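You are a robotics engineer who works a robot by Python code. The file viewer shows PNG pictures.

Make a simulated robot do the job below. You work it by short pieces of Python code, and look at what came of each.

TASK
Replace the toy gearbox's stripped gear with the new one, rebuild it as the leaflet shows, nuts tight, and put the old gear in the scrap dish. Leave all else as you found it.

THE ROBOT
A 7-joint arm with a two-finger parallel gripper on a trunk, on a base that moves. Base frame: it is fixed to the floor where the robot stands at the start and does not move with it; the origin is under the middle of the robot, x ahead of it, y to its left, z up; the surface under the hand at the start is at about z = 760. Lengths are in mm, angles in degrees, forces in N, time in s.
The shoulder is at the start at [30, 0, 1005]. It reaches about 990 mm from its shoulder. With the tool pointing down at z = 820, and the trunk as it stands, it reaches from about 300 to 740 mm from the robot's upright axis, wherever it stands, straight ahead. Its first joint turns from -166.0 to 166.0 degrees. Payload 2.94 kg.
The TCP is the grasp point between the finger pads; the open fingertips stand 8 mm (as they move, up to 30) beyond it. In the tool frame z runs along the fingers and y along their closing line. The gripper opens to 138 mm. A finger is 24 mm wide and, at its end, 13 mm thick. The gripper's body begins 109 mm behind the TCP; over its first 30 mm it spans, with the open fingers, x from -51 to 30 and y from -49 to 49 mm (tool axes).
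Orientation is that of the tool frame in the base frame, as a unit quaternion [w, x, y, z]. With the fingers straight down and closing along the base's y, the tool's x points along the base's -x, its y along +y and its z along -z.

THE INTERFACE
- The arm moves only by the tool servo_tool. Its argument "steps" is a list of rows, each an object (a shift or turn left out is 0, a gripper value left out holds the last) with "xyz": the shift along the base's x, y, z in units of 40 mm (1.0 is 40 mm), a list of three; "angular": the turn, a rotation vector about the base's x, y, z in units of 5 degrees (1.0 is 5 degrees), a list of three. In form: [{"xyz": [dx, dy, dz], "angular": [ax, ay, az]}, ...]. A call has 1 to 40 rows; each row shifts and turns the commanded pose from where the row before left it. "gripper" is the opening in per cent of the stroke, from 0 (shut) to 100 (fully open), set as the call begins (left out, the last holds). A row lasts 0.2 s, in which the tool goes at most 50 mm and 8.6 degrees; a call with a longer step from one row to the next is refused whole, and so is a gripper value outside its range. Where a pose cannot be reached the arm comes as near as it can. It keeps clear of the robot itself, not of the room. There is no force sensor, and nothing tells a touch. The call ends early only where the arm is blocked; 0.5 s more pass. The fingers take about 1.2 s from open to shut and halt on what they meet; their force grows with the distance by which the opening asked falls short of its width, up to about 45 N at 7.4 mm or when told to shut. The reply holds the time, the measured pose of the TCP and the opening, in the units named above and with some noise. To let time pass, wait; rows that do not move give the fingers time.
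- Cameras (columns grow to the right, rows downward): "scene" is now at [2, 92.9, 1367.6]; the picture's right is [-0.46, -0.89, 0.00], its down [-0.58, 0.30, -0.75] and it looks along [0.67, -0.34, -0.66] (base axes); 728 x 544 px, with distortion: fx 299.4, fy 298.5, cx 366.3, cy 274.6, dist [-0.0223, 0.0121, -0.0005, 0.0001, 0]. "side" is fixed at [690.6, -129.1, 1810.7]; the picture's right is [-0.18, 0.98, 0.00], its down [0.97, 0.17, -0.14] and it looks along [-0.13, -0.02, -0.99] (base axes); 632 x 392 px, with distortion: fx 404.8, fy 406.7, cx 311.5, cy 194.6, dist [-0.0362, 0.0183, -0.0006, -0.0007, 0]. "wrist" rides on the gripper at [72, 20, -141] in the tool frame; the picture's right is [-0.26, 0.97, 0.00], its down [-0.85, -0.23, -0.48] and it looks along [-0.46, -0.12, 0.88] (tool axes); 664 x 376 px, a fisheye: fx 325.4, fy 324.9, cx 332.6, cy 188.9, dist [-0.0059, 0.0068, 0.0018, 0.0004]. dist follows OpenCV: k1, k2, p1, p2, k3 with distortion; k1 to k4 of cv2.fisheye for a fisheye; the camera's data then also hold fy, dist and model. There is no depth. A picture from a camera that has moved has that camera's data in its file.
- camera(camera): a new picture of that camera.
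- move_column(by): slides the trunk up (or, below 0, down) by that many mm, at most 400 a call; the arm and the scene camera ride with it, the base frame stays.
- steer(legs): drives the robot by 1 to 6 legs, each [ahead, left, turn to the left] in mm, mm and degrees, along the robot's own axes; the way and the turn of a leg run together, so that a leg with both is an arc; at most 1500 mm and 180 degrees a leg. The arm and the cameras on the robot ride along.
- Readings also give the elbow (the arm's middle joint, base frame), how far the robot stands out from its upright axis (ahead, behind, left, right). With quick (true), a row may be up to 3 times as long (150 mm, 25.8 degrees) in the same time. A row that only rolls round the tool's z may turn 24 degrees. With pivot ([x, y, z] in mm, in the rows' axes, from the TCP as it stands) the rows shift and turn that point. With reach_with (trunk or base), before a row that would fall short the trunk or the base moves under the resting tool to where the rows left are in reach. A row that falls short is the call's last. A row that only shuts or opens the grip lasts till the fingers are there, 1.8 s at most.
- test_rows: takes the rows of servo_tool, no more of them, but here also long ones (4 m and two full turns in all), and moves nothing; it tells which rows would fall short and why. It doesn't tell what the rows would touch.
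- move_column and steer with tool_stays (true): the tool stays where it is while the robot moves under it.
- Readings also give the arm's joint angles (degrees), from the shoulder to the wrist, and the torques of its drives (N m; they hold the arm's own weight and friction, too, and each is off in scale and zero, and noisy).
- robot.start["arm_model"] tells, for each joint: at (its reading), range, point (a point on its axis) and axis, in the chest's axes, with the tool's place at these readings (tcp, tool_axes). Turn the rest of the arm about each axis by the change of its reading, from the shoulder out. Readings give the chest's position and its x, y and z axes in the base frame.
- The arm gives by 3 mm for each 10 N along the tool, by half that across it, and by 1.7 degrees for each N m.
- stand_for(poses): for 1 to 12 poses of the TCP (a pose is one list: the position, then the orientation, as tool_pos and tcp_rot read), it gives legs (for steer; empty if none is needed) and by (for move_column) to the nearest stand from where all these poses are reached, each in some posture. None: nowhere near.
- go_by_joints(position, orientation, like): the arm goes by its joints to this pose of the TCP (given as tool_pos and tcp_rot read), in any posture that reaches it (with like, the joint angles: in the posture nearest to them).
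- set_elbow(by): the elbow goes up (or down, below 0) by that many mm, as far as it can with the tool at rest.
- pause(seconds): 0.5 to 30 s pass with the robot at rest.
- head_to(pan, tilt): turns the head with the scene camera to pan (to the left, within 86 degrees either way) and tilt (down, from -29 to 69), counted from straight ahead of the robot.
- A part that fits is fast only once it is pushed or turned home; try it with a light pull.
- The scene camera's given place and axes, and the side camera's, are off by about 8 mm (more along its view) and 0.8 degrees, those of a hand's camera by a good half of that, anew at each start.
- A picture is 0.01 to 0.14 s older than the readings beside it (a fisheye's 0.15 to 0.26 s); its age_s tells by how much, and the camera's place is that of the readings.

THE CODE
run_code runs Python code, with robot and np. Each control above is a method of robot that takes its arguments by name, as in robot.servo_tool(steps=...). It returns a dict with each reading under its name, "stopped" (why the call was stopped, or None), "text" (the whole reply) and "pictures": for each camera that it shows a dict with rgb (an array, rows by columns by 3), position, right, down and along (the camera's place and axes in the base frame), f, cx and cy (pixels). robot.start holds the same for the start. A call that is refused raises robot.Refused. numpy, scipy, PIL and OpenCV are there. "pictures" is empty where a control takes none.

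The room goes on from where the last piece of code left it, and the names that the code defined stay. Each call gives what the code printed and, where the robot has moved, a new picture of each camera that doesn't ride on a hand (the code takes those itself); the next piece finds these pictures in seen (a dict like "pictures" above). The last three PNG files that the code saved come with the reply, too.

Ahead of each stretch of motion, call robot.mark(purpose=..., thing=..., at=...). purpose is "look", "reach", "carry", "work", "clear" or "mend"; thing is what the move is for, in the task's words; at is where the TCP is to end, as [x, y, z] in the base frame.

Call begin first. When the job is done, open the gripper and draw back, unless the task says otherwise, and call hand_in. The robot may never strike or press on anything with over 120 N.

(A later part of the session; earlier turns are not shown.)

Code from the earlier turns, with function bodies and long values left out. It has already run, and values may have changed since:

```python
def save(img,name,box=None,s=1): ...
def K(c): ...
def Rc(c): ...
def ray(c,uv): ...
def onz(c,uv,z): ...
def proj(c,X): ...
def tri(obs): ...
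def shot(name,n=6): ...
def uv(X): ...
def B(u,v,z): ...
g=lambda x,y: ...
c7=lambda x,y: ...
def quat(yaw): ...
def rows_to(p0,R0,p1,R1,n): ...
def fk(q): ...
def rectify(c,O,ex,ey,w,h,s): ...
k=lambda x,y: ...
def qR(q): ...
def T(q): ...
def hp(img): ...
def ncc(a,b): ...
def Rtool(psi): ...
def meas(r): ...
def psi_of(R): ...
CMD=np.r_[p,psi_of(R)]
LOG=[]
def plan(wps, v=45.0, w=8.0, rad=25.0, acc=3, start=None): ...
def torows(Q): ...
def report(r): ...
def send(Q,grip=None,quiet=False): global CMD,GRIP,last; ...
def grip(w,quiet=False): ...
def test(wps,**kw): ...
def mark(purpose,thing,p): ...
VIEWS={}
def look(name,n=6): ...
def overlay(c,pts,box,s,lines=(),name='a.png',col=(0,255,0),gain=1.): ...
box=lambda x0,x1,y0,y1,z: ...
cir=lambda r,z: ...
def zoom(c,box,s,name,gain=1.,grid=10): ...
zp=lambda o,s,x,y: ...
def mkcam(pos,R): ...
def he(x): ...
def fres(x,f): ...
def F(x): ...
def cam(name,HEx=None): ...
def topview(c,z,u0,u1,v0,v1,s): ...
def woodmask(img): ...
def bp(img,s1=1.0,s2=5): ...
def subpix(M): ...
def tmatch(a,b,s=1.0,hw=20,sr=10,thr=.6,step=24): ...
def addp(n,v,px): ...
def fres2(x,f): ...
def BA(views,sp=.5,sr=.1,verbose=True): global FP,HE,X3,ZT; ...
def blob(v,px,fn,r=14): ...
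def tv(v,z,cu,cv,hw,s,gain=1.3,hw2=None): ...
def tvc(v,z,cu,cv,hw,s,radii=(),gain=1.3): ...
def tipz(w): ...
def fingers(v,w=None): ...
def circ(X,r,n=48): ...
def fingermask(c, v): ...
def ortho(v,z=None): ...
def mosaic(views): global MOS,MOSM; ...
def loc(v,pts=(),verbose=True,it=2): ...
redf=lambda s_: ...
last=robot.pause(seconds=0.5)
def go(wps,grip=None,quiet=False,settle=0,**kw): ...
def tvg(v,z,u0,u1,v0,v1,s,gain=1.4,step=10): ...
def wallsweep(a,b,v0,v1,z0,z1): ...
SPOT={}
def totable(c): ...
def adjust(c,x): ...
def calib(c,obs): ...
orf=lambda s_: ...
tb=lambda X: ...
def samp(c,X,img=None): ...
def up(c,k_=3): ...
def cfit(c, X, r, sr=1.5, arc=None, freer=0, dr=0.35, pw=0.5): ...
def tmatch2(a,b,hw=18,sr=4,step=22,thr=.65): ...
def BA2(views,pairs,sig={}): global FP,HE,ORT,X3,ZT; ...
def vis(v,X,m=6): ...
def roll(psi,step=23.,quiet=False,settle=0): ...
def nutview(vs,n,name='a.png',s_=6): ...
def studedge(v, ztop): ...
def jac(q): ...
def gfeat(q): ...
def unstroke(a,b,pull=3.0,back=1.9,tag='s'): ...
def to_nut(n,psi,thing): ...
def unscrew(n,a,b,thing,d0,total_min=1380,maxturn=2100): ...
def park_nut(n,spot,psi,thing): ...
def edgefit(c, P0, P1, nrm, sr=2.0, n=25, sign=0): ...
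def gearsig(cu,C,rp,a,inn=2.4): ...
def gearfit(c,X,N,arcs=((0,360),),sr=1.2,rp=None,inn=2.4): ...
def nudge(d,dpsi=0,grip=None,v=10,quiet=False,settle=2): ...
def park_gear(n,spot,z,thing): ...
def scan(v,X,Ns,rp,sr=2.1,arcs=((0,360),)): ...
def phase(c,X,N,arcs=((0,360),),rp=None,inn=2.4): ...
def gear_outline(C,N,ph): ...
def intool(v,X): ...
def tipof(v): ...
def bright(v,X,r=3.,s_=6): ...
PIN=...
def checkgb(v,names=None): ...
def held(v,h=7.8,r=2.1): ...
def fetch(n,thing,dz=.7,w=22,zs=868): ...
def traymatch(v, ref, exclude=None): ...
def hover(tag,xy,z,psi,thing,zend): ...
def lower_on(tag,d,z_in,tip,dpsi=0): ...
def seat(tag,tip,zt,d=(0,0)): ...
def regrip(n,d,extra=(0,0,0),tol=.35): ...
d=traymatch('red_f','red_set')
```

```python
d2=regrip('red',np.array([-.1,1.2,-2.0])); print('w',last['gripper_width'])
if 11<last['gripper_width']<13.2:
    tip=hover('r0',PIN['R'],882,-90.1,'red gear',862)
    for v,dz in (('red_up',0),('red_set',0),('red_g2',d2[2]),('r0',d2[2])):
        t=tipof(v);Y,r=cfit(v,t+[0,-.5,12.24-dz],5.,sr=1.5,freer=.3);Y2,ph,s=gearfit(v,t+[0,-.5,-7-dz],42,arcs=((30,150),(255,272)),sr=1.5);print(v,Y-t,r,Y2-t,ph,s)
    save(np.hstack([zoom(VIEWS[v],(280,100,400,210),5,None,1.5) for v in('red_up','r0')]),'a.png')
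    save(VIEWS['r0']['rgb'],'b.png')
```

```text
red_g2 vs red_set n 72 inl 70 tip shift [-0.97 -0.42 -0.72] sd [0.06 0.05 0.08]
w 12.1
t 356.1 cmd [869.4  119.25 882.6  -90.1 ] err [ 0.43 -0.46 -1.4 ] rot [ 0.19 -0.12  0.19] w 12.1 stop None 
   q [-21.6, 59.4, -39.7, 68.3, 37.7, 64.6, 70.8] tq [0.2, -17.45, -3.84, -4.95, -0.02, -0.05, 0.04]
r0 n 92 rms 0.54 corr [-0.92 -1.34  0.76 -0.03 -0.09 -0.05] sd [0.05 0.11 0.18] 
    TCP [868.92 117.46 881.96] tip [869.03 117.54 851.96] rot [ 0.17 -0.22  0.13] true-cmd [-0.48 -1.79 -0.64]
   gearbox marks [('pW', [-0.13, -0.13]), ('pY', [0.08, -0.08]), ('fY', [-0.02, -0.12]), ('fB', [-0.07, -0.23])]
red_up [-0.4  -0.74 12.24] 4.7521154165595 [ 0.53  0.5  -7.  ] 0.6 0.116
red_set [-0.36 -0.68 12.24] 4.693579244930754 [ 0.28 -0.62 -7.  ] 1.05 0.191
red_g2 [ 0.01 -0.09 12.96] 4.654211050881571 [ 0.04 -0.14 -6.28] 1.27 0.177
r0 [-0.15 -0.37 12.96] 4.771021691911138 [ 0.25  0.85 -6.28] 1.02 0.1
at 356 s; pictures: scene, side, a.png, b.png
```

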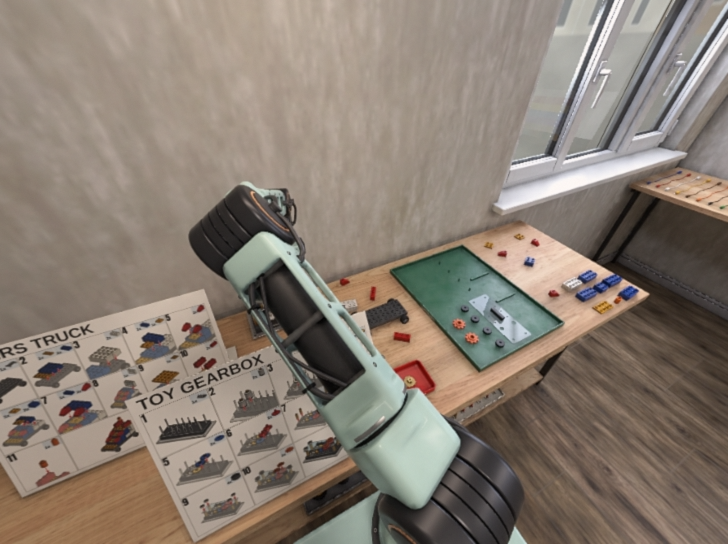

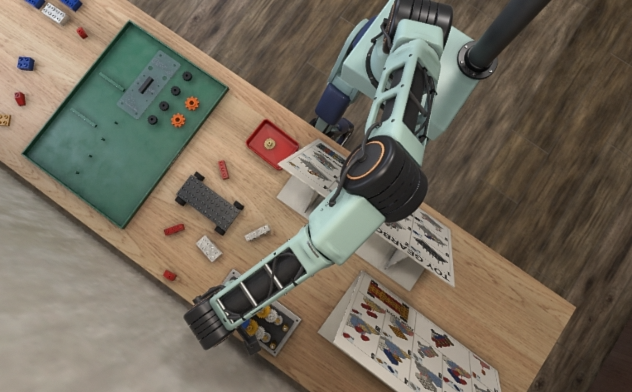

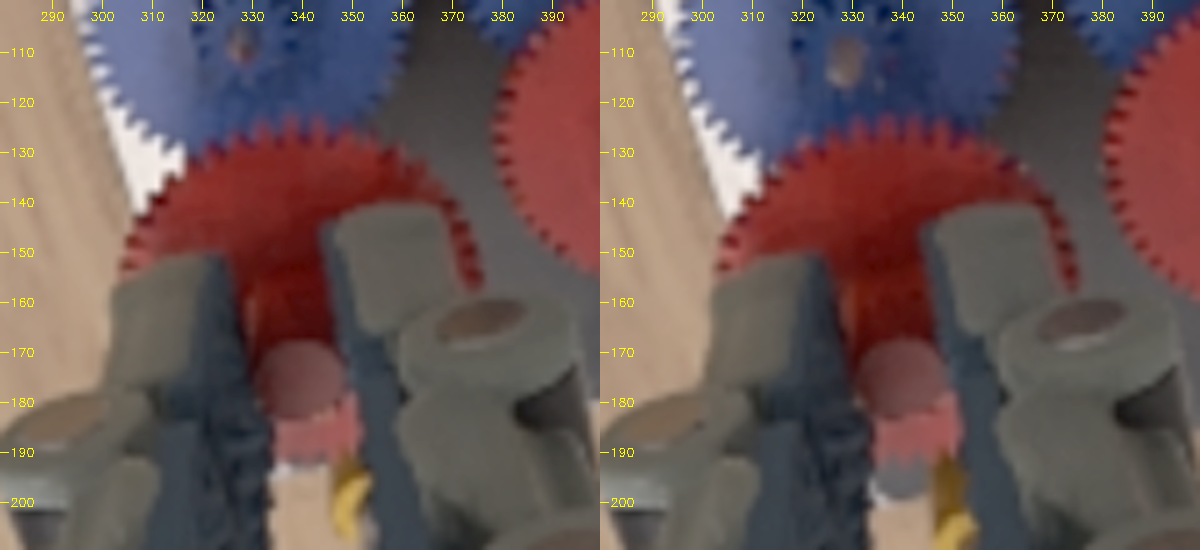

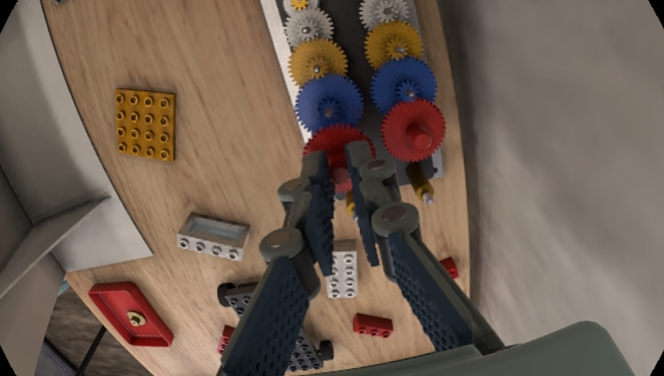

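```python
tip=lower_on('r1',(.3,-.2),840,tip)
save(np.hstack([zoom(VIEWS[v],(280,100,400,210),5,None,1.5) for v in('r0','r1')]),'a.png')
```

```text
t 357.4 cmd [869.7  119.05 870.64 -90.1 ] err [-0.33 -0.92 -1.04] rot [ 0.25 -0.03  0.19] w 12.1 stop None 
   q [-21.3, 60.4, -39.2, 68.2, 38.0, 63.7, 70.6] tq [0.12, -17.7, -3.73, -4.85, -0.01, -0.08, 0.0]
r1 n 91 rms 0.48 corr [ 0.38 -1.26  0.71 -0.04 -0.2  -0.07] sd [0.04 0.11 0.18] 
    TCP [869.75 116.88 870.31] tip [869.86 116.99 840.31] rot [ 0.21 -0.22  0.12] true-cmd [ 0.05 -2.17 -0.33]
   gearbox marks [('pY', [0.11, -0.09]), ('pB', [-0.26, -0.07]), ('fY', [-0.03, -0.14]), ('fB', [0.15, -0.3])]
at 357 s; pictures: scene, side, a.png
```

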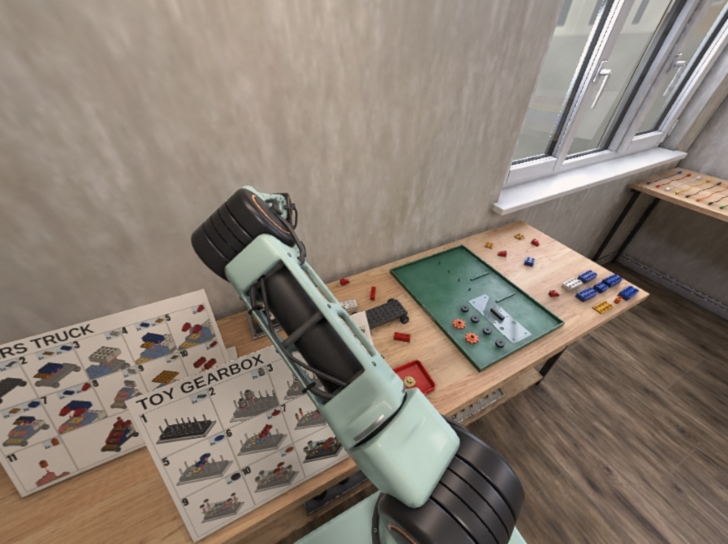

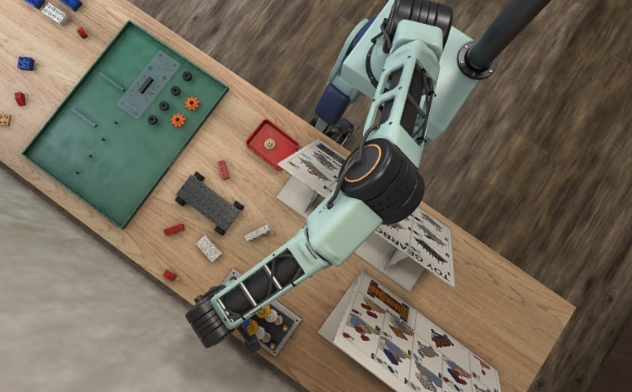

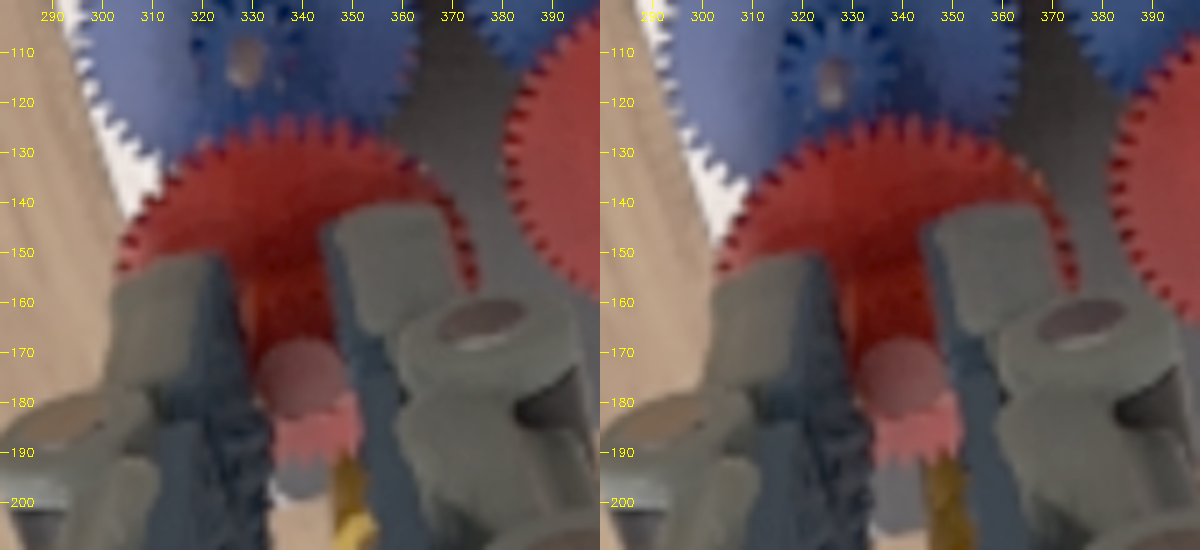

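```python
tip=seat('r2',tip,831.66+d2[2]-.9,(-.35,.2))
save(np.hstack([zoom(VIEWS[v],(280,100,400,210),5,None,1.5) for v in('red_g','r2')]),'a.png')
```

```text
t 358.5 cmd [869.35 119.25 860.37 -90.1 ] err [ 0.75 -2.65  0.43] rot [ 0.23 -0.28  0.19] w 12.1 stop None 
   q [-21.1, 61.0, -38.8, 68.6, 38.3, 62.6, 70.2] tq [0.72, -15.94, -3.77, -4.21, -0.22, 0.1, 0.06]
r2 n 90 rms 0.50 corr [-0.8   0.19  0.54  0.04 -0.1  -0.02] sd [0.04 0.1  0.18] 
    TCP [869.29 116.78 861.34] tip [869.49 116.93 831.34] rot [ 0.27 -0.38  0.17] true-cmd [-0.06 -2.47  0.97]
   gearbox marks [('pW', [-0.06, -0.05]), ('pY', [0.03, -0.13]), ('fY', [0.07, -0.11]), ('fB', [-0.01, -0.13])]
at 359 s; pictures: scene, side, a.png
```

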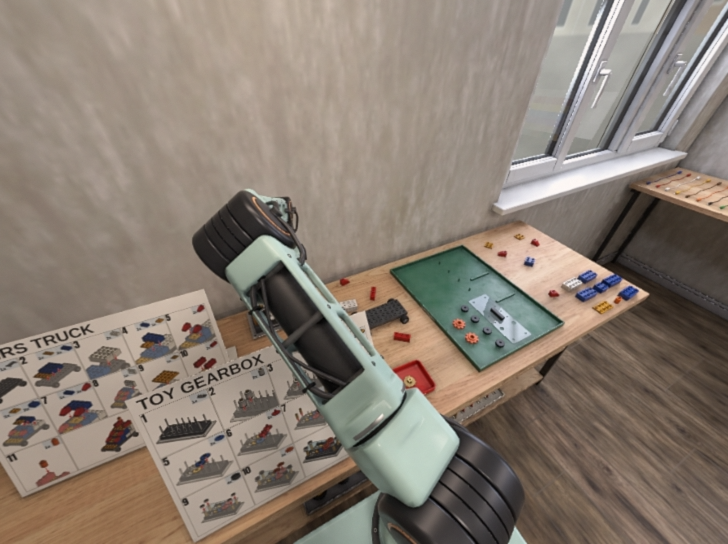

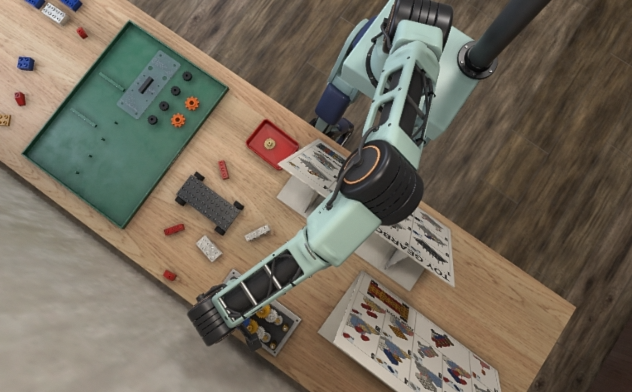

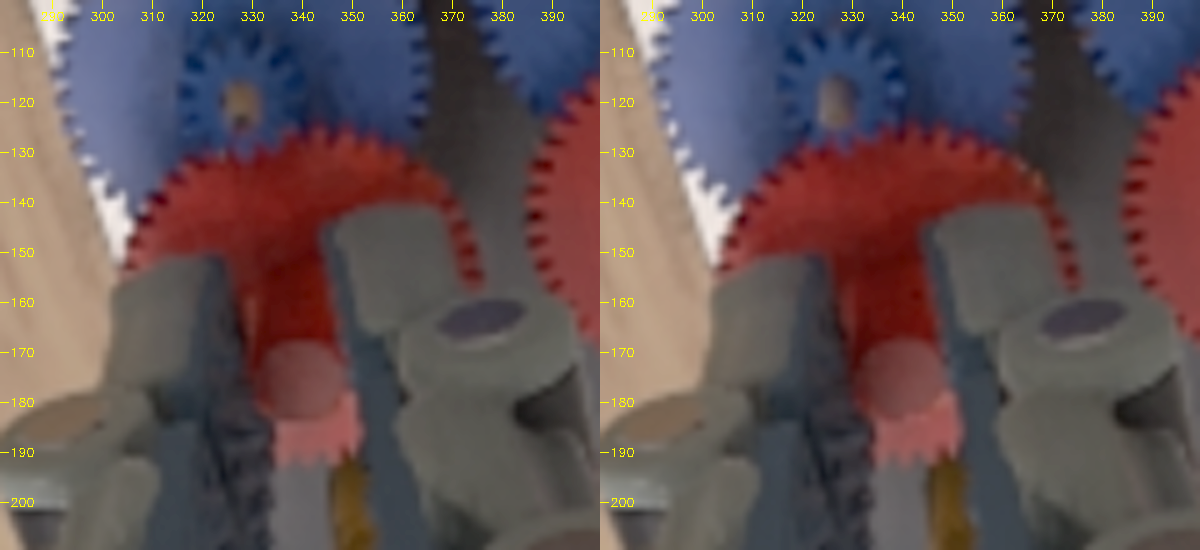

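```python
mark('clear','red gear',(869,119,892))
nudge([0,0,1.2],grip=21,settle=1,quiet=True)
look('r3',8);loc('r3');checkgb('r3')
t=tipof('r3');print(cfit('r3',np.array([869.5,116.75,843.9]),5.,sr=1.5,freer=.3), cfit('r3',np.array([919.3,116.4,843.9]),5.,sr=1.5,freer=.3))
fetch('cover','cover',2.5)
d=traymatch('cover_f','cover_set')
save(np.hstack([zoom(VIEWS[v],(220,60,460,260),2.5,None,1.5) for v in('cover_set','cover_f')]),'a.png')
save(zoom(VIEWS['r3'],(260,60,460,230),4,None,1.5),'b.png')
```

```text
r3 n 83 rms 0.48 corr [-0.22 -0.6  -0.31  0.07 -0.14 -0.04] sd [0.04 0.11 0.19] 
    TCP [868.29 117.02 859.99] tip [868.35 116.92 829.99] rot [-0.18 -0.11  0.15] true-cmd [-1.06 -2.23 -1.58]
   gearbox marks [('pY', [0.14, -0.06]), ('fY', [-0.03, -0.16]), ('fB', [-0.03, -0.14]), ('sNR', [0.01, -0.06])]
(array([869.49, 116.89, 843.9 ]), np.float64(4.661579905812411)) (array([919.12, 116.59, 843.9 ]), np.float64(4.575621258020813))
t 364.2 cmd [ 585.  -436.   798.8    0. ] err [ 0.68 -2.9  -2.1 ] rot [ 0.03 -0.11  0.29] w 20.5 stop None 
   q [49.1, 65.1, -18.0, 62.0, 20.0, 55.6, -68.5] tq [0.09, -18.6, -1.58, -5.08, -0.05, 0.0, 0.08]
cover_f vs cover_set n 111 inl 104 tip shift [-0.06 -1.54 -1.42] sd [0.03 0.04 0.05]
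at 364 s; pictures: scene, side, a.png, b.png
```

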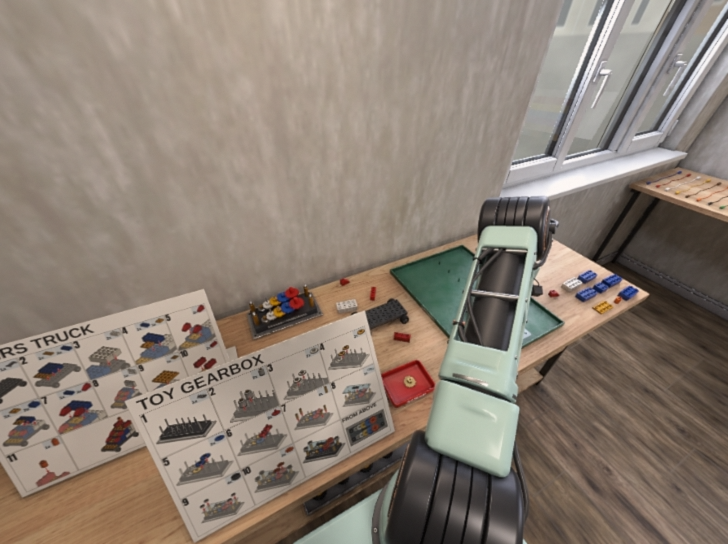

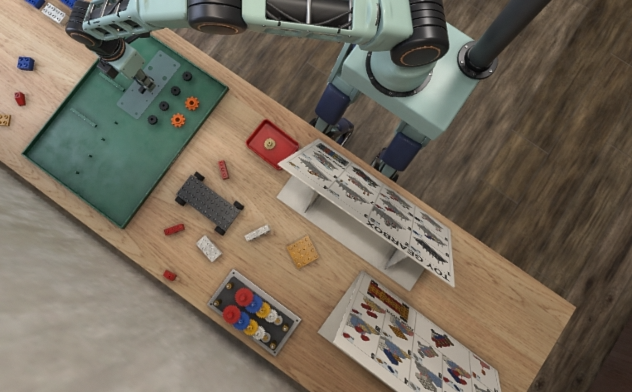

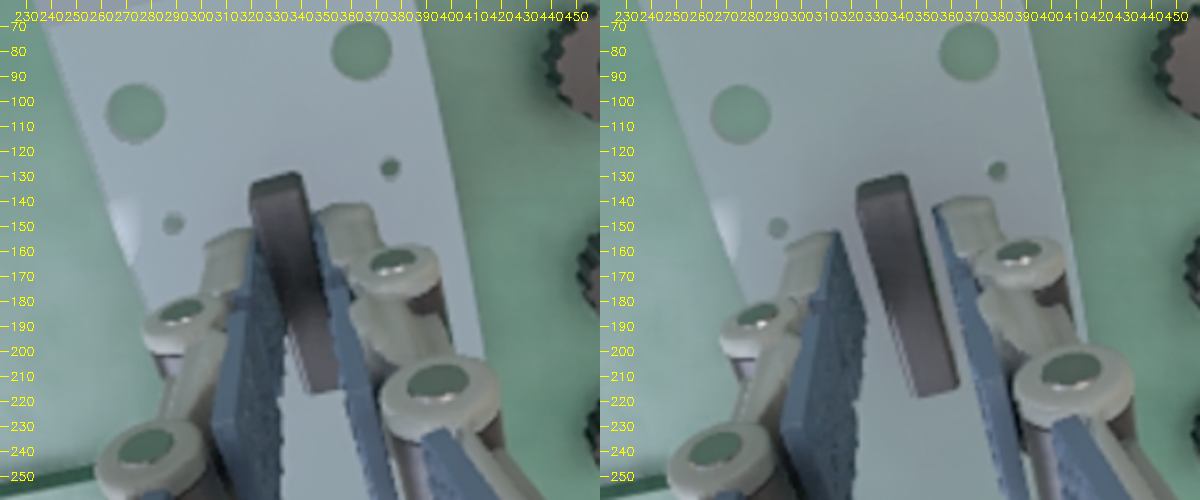

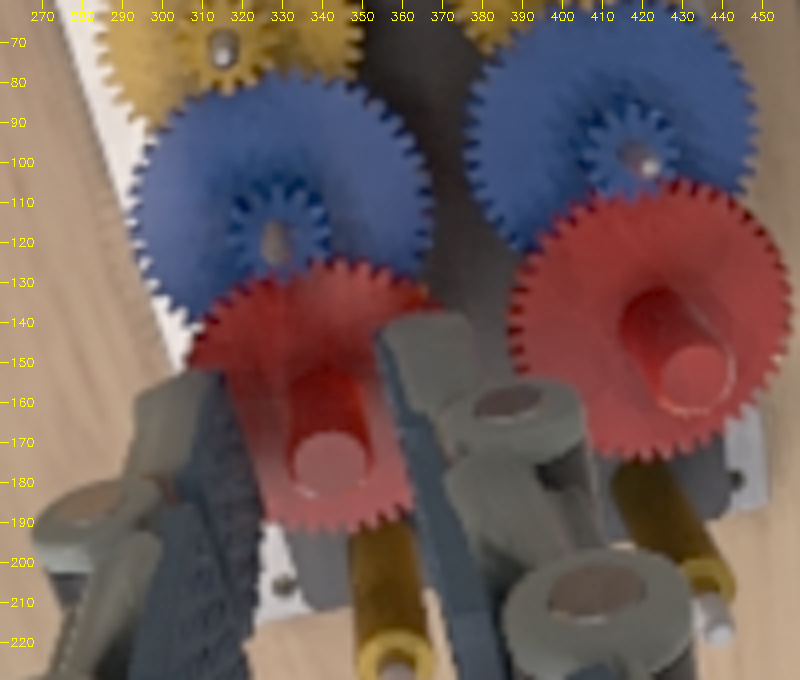

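```python
d2=regrip('cover',d,(0,0,.2)); print('w',last['gripper_width'],last['joint torques'])
print([(v,VIEWS[v]['w'],VIEWS[v]['cmd']) for v in VIEWS if v.startswith('cover') or v in('c1','c2','c3')])
save(np.hstack([zoom(VIEWS[v],(200,0,460,260),2.3,None,1.5) for v in('cover_set','cover_g2')]),'a.png')
save(np.vstack([VIEWS[v]['rgb'] for v in('cover_g','cover_up')]),'b.png')
```

```text
cover_g2 vs cover_set n 115 inl 107 tip shift [-0.12  0.74  0.39] sd [0.03 0.04 0.05]
w 12.0 [0.2, -18.55, -1.54, -5.49, -0.03, 0.04, 0.07]
[('c1', 19.9, array([895.  , 159.98, 865.05,  89.7 ])), ('cover_g', 12.0, array([895.3 , 159.98, 863.55,  89.3 ])), ('cover_up', 12.0, array([895.3 , 159.98, 887.55,  89.3 ])), ('c2', 12.0, array([ 585., -436.,  815.,    0.])), ('cover_set', 12.0, array([ 585. , -436. ,  796.3,    0. ])), ('cover_f', 20.5, array([ 585. , -436. ,  798.8,    0. ])), ('cover_g2', 12.0, array([ 585.06, -434.46,  800.42,    0.  ]))]
at 366 s; pictures: scene, side, a.png, b.png
```

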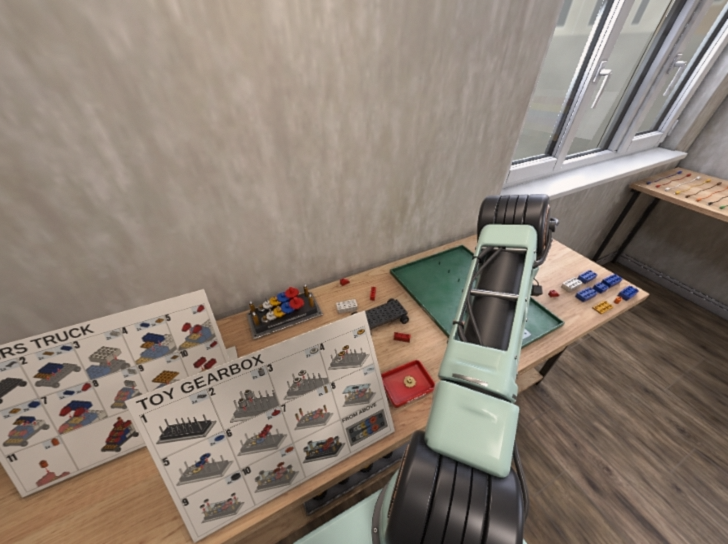

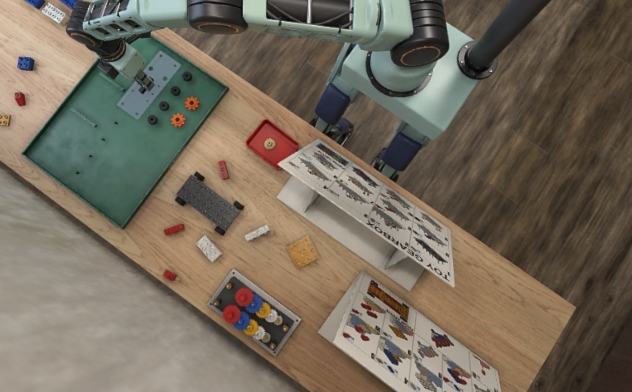

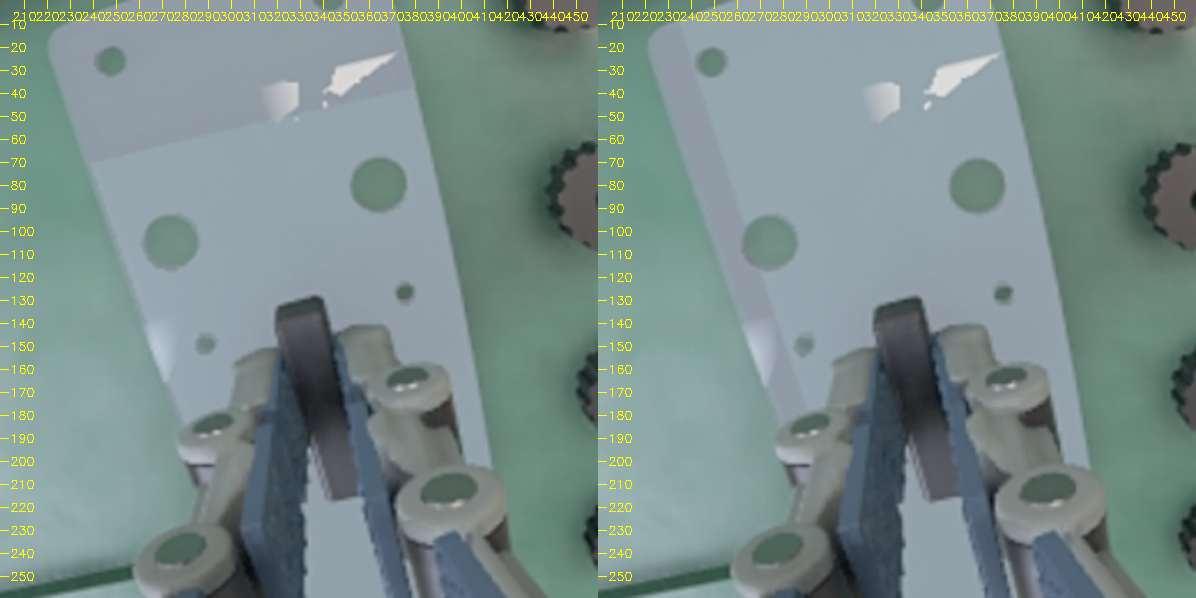

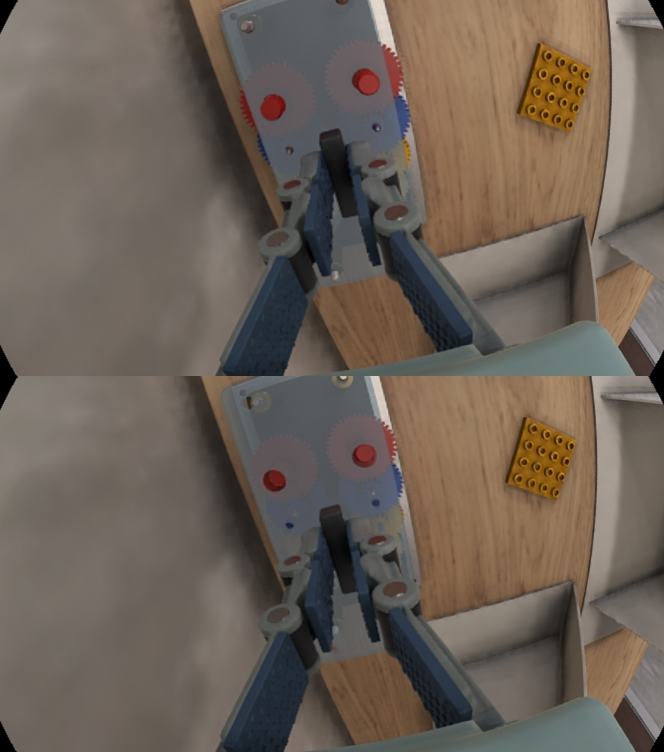

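```python
mark('carry','cover',(895,160,863))
p0=CMD.copy()
wp=[(p0[0],p0[1],866,2),(815,-70,908,89.3),(893,150,906,89.3),(895.0,161.0,882.5,89.3,14)]
test(wp)
go(wp,settle=2,rad=45,w=7)
look('cv0',8);tip=loc('cv0');checkgb('cv0')
save(np.hstack([zoom(VIEWS[v],(200,0,460,300),2.3,None,1.5) for v in('cover_up','cv0')]),'a.png')
```

```text
every row is in reach
t 370.6 cmd [895.  161.  882.5  89.3] err [-1.89 -0.6  -2.  ] rot [ 0.25 -0.03 -0.04] w 12.0 stop None 
   q [-4.5, 58.0, 0.0, 58.7, 0.2, 63.2, -84.7] tq [0.53, -18.96, 0.68, -6.21, 0.0, -0.02, 0.01]
cv0 n 120 rms 0.53 corr [-0.69 -0.23  0.91  0.06 -0.    0.04] sd [0.05 0.12 0.17] 
    TCP [892.43 160.17 881.41] tip [892.44 160.34 851.41] rot [ 0.31 -0.03 -0.  ] true-cmd [-2.57 -0.83 -1.09]
   gearbox marks []
at 371 s; pictures: scene, side, a.png
```

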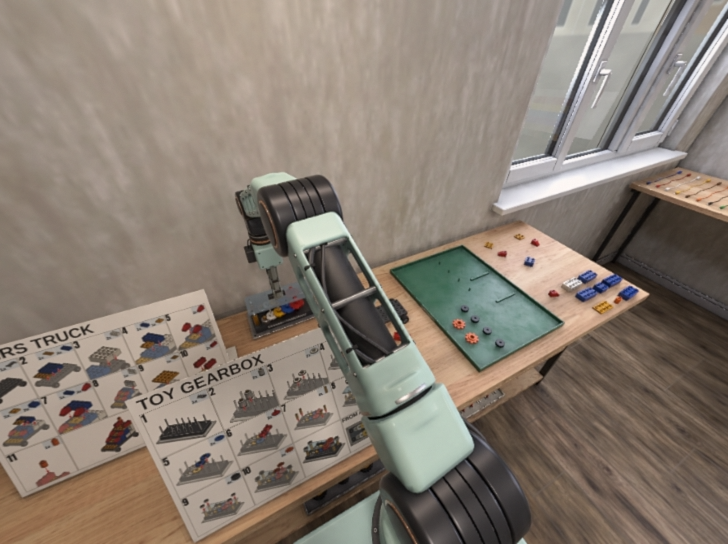

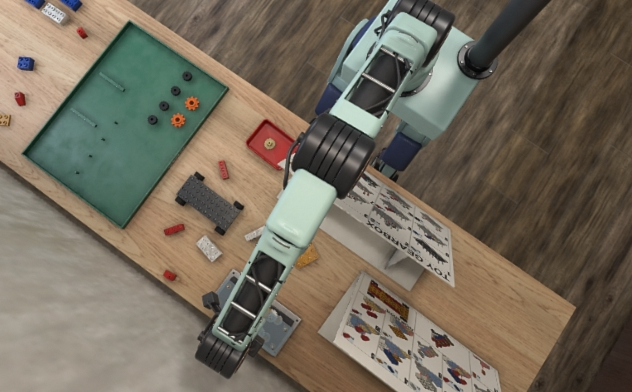

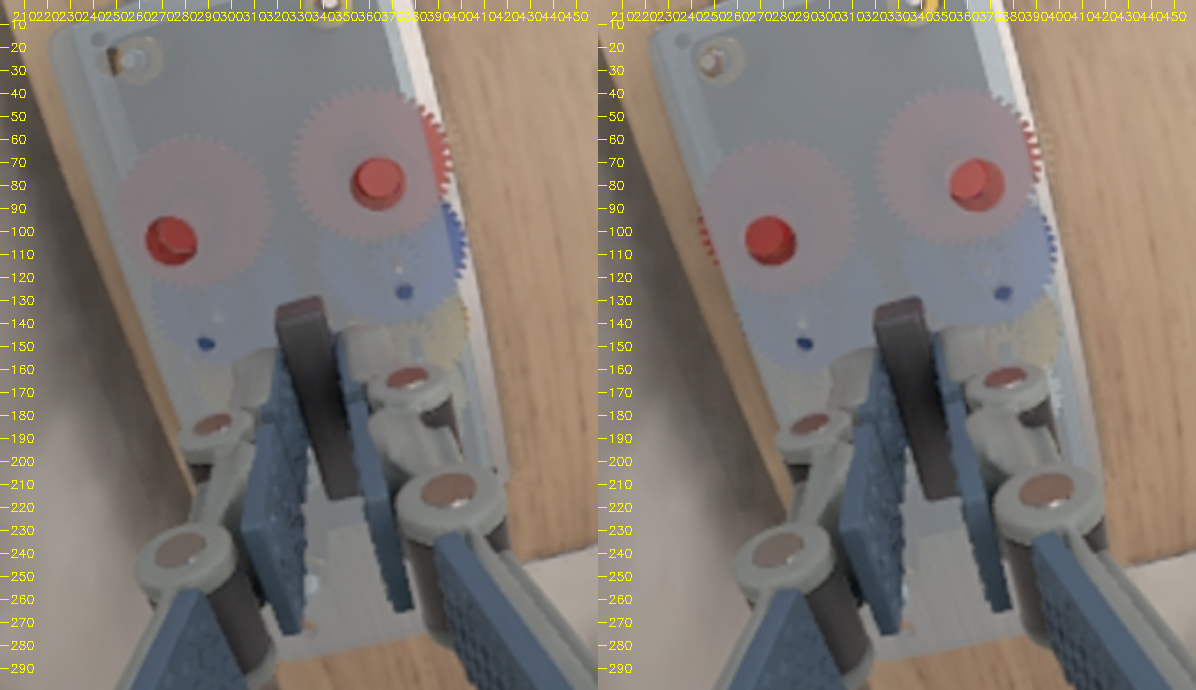

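```python
def poseof(v):
    a=VIEWS[v];return tipof(v),a.get('Rf',a['R'])
t0,R0=poseof('cover_g');print(t0,(R0*Rtool(89.3).inv()).as_rotvec(degrees=True))
TG={'nR':(869.5,116.8,6.4),'fR':(919.2,116.5,6.4),'nB':(869.68,143.65,2.25),'fB':(919.56,143.51,2.25),'FR':(919.1,72.3,3.5)}
HL={}
for v in ('c2','cover_set','cover_g2','cover_up','cv0'):
    t,R=poseof(v);out=[]
    for n,(u_,v_,r) in TG.items():
        loc_=R0.inv().apply(np.array([u_,v_,832.3])-t0)+([0,0,.4] if v in('cover_g2','cv0') else [0,0,0])
        X=t+R.apply(loc_);Y,rr=cfit(v,X,r,sr=1.2,freer=.3)
        e=R0.apply(R.inv().apply(Y-X));out.append((n,np.round(e[:2],2).tolist(),round(rr,2)))
        if v=='cover_g2':HL[n]=R.inv().apply(Y-t)
    print(v,out)
t,R=poseof('cv0')
for n in TG: print(n,t+R.apply(HL[n]),np.array(TG[n][:2])-(t+R.apply(HL[n]))[:2])
print(cfit('cv0',np.array([869.5,116.75,843.9]),4.7,sr=1.2))
```

```text
[894.86 159.68 832.9 ] [0.34 0.02 0.28]
c2 [('nR', [0.29, -0.1], np.float64(6.29)), ('fR', [0.11, 0.16], np.float64(6.57)), ('nB', [0.31, -0.48], np.float64(1.91)), ('fB', [0.04, -0.16], np.float64(2.34)), ('FR', [-0.29, -0.17], np.float64(3.44))]
cover_set [('nR', [0.27, -0.1], np.float64(6.32)), ('fR', [0.07, 0.16], np.float64(6.57)), ('nB', [0.31, -0.46], np.float64(1.89)), ('fB', [0.04, -0.17], np.float64(2.33)), ('FR', [-0.23, -0.2], np.float64(3.41))]
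cover_g2 [('nR', [0.19, 0.24], np.float64(6.32)), ('fR', [-0.05, 0.42], np.float64(6.6)), ('nB', [0.31, -0.03], np.float64(1.87)), ('fB', [0.05, 0.27], np.float64(2.44)), ('FR', [-0.75, 0.23], np.float64(3.34))]
cover_up [('nR', [0.36, -0.23], np.float64(6.19)), ('fR', [-0.37, -0.22], np.float64(5.96)), ('nB', [0.39, -0.54], np.float64(1.9)), ('fB', [-0.45, -0.43], np.float64(1.79)), ('FR', [-0.27, -0.1], np.float64(3.14))]
cv0 [('nR', [0.19, 0.16], np.float64(6.18)), ('fR', [-0.52, -0.05], np.float64(5.92)), ('nB', [0.39, -0.07], np.float64(1.82)), ('fB', [-0.57, -0.36], np.float64(1.69)), ('FR', [-1.15, 0.76], np.float64(3.08))]
nR [867.06 117.82 850.41] [ 2.44 -1.02]
fR [916.53 117.46 850.45] [ 2.67 -0.96]
nB [867.5  144.41 850.39] [ 2.18 -0.76]
fB [917.11 144.32 850.43] [ 2.45 -0.81]
FR [915.5   73.07 850.47] [ 3.6  -0.77]
(array([868.07, 117.36, 843.9 ]), 4.7)
at 371 s; pictures: none, as the robot has not moved
```

```python
tip=lower_on('cv1',(2.4,-.9),846.3,tip,.3)
t,R=poseof('cv1')
for n in TG: print(n,t+R.apply(HL[n]),np.array(TG[n][:2])-(t+R.apply(HL[n]))[:2])
save(np.hstack([zoom(VIEWS[v],(200,0,460,300),2.3,None,1.5) for v in('cover_g','cv1')]),'a.png')
```

```text
t 371.5 cmd [897.4  160.1  877.39  89.6 ] err [-3.07 -1.12 -0.69] rot [ 0.19 -0.12  0.17] w 12.0 stop None 
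   q [-4.3, 58.9, 0.1, 57.8, 0.1, 63.3, -85.3] tq [0.25, -18.66, 0.57, -6.31, -0.04, -0.04, 0.07]
cv1 n 111 rms 0.45 corr [ 1.12  0.11 -0.24  0.12  0.02  0.08] sd [0.04 0.11 0.18] 
    TCP [895.46 159.09 876.46] tip [895.51 159.25 846.46] rot [ 0.31 -0.11  0.25] true-cmd [-1.94 -1.01 -0.93]
   gearbox marks []
nR [870.54 116.5  845.43] [-1.04  0.3 ]
fR [920.01 116.61 845.53] [-0.81 -0.11]
nB [870.72 143.08 845.41] [-1.04  0.57]
fB [920.33 143.47 845.52] [-0.77  0.04]
FR [919.41  72.21 845.56] [-0.31  0.09]
at 372 s; pictures: scene, side, a.png
```

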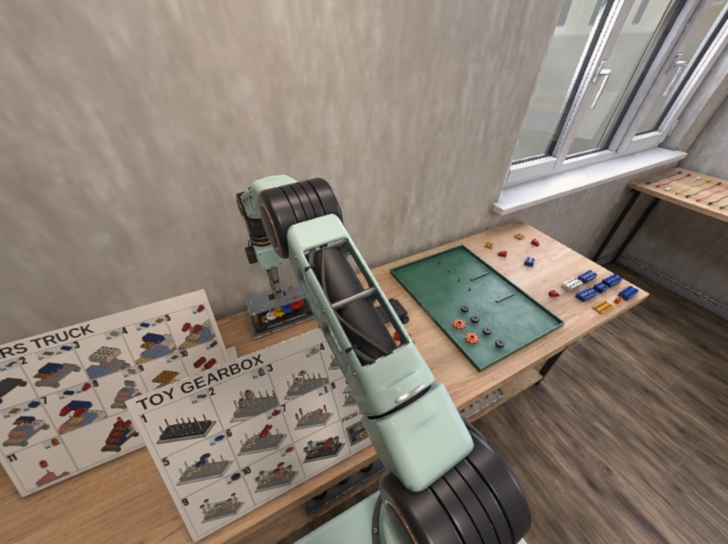

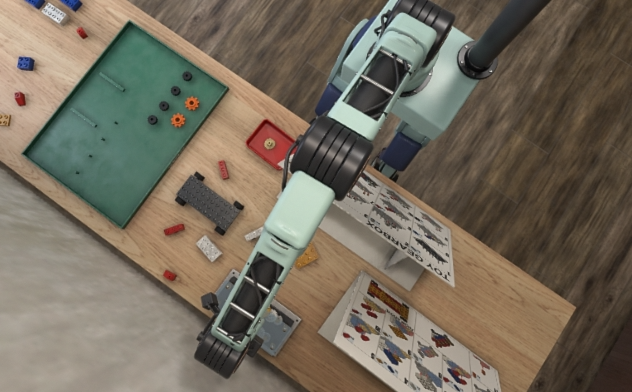

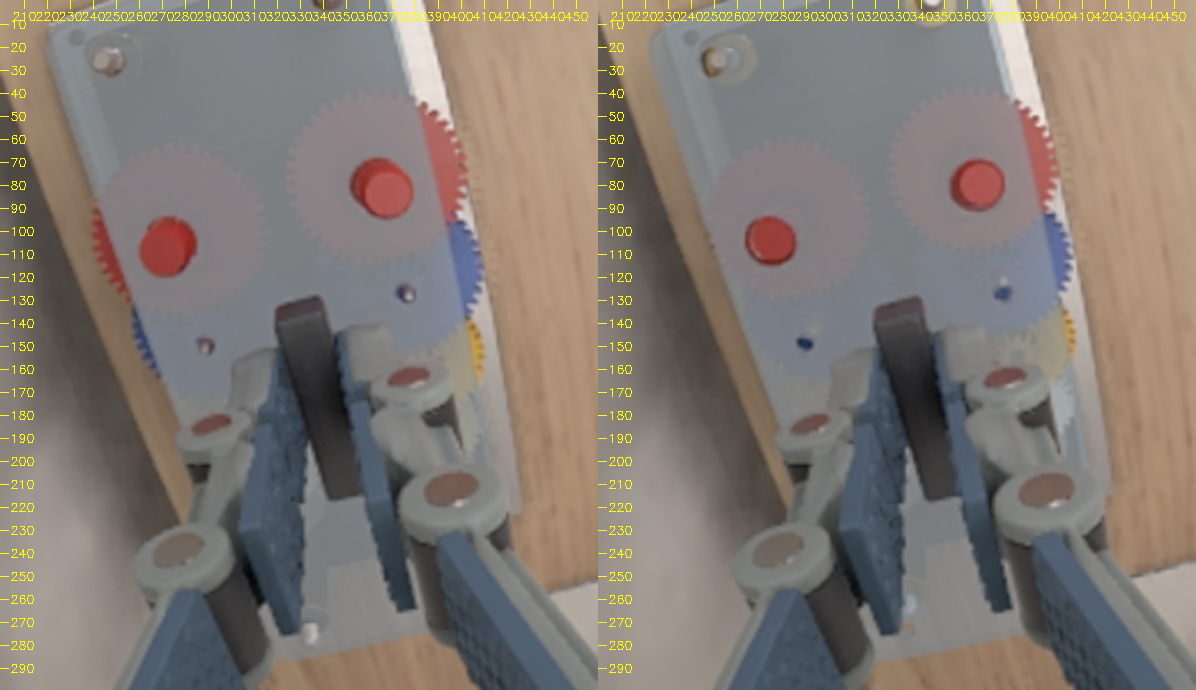

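```python
go([(CMD[0]-.65,CMD[1]+.2,CMD[2]-1,CMD[3],2),(CMD[0]-.65,CMD[1]+.2,CMD[2]-6.3,CMD[3],2.5)],settle=2)
look('cv2',8);tip=loc('cv2')
t,R=poseof('cv2')
for n in TG: print(n,t+R.apply(HL[n]),np.array(TG[n][:2])-(t+R.apply(HL[n]))[:2])
save(np.hstack([zoom(VIEWS[v],(200,0,460,300),2.3,None,1.5) for v in('cover_g','cv2')]),'a.png')
```

```text
t 372.8 cmd [896.75 160.3  871.09  89.6 ] err [-2.02 -1.68 -0.69] rot [ 0.19 -0.12  0.17] w 12.0 stop None 
   q [-4.2, 59.4, 0.1, 58.0, 0.1, 62.5, -85.3] tq [0.23, -19.51, 0.61, -5.99, -0.06, -0.08, 0.05]
cv2 n 113 rms 0.45 corr [ 0.33 -0.05 -1.24  0.13  0.02  0.09] sd [0.04 0.11 0.17] 
    TCP [895.05 158.57 869.16] tip [895.11 158.74 839.17] rot [ 0.32 -0.11  0.26] true-cmd [-1.7  -1.73 -1.93]
nR [870.14 115.98 838.12] [-0.64  0.82]
fR [919.61 116.1  838.23] [-0.41  0.4 ]
nB [870.32 142.57 838.11] [-0.64  1.08]
fB [919.93 142.96 838.22] [-0.37  0.55]
FR [919.01  71.7  838.24] [0.09 0.6 ]
at 373 s; pictures: scene, side, a.png
```

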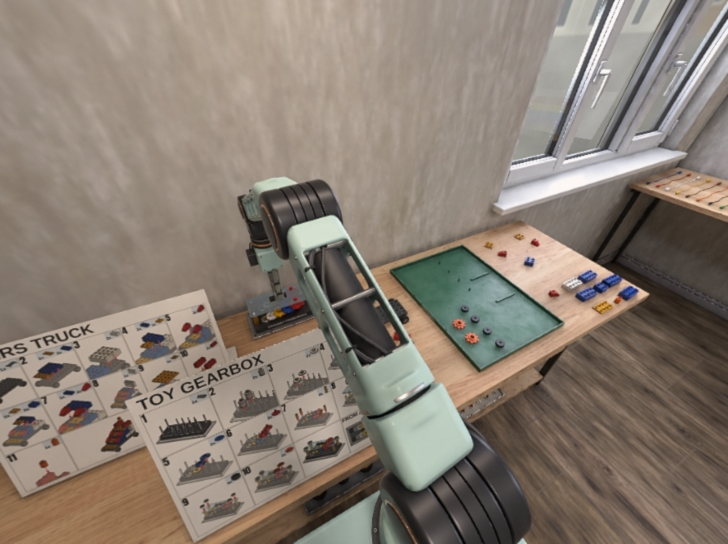

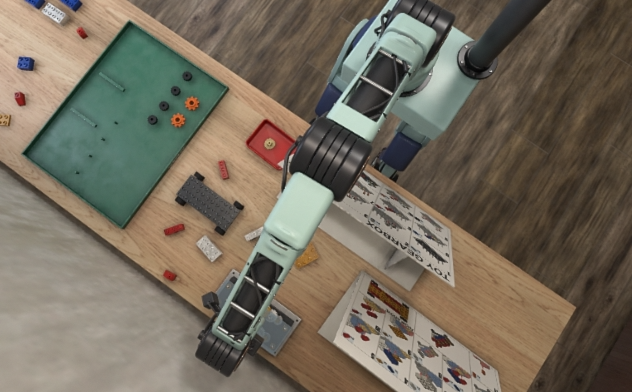

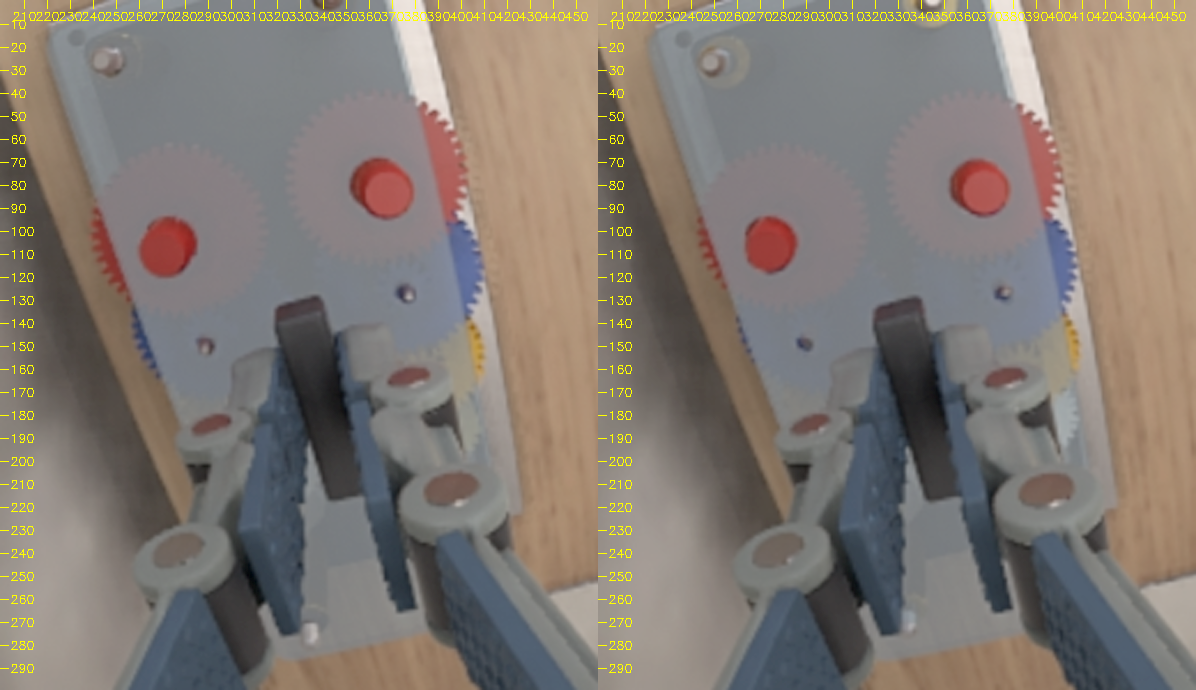

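```python
go([(CMD[0]-.3,CMD[1]+.55,CMD[2]-.7,CMD[3],2),(CMD[0]-.3,CMD[1]+.55,CMD[2]-6.9,CMD[3],2.5)],settle=2)
look('cv3',8);tip=loc('cv3')
t,R=poseof('cv3')
for n in TG: print(n,t+R.apply(HL[n]),np.array(TG[n][:2])-(t+R.apply(HL[n]))[:2])
save(np.hstack([zoom(VIEWS[v],(200,0,460,300),2.3,None,1.5) for v in('cover_g','cv3')]),'a.png')
```

```text
t 373.9 cmd [896.45 160.85 864.19  89.6 ] err [-1.26 -1.35 -0.79] rot [ 0.19 -0.12  0.17] w 12.0 stop None 
   q [-4.4, 59.9, 0.1, 58.0, 0.0, 62.0, -85.1] tq [0.05, -18.19, 0.68, -6.02, -0.02, -0.41, 0.06]
cv3 n 110 rms 0.45 corr [-0.13 -0.02 -0.16 -0.03  0.04  0.08] sd [0.04 0.11 0.17] 
    TCP [895.07 159.48 863.24] tip [895.11 159.57 833.24] rot [ 0.16 -0.09  0.25] true-cmd [-1.38 -1.37 -0.95]
nR [870.14 116.81 832.32] [-0.64 -0.01]
fR [919.61 116.92 832.41] [-0.41 -0.42]
nB [870.32 143.4  832.24] [-0.64  0.25]
fB [919.93 143.78 832.33] [-0.37 -0.27]
FR [919.    72.52 832.55] [ 0.1  -0.22]
at 374 s; pictures: scene, side, a.png
```

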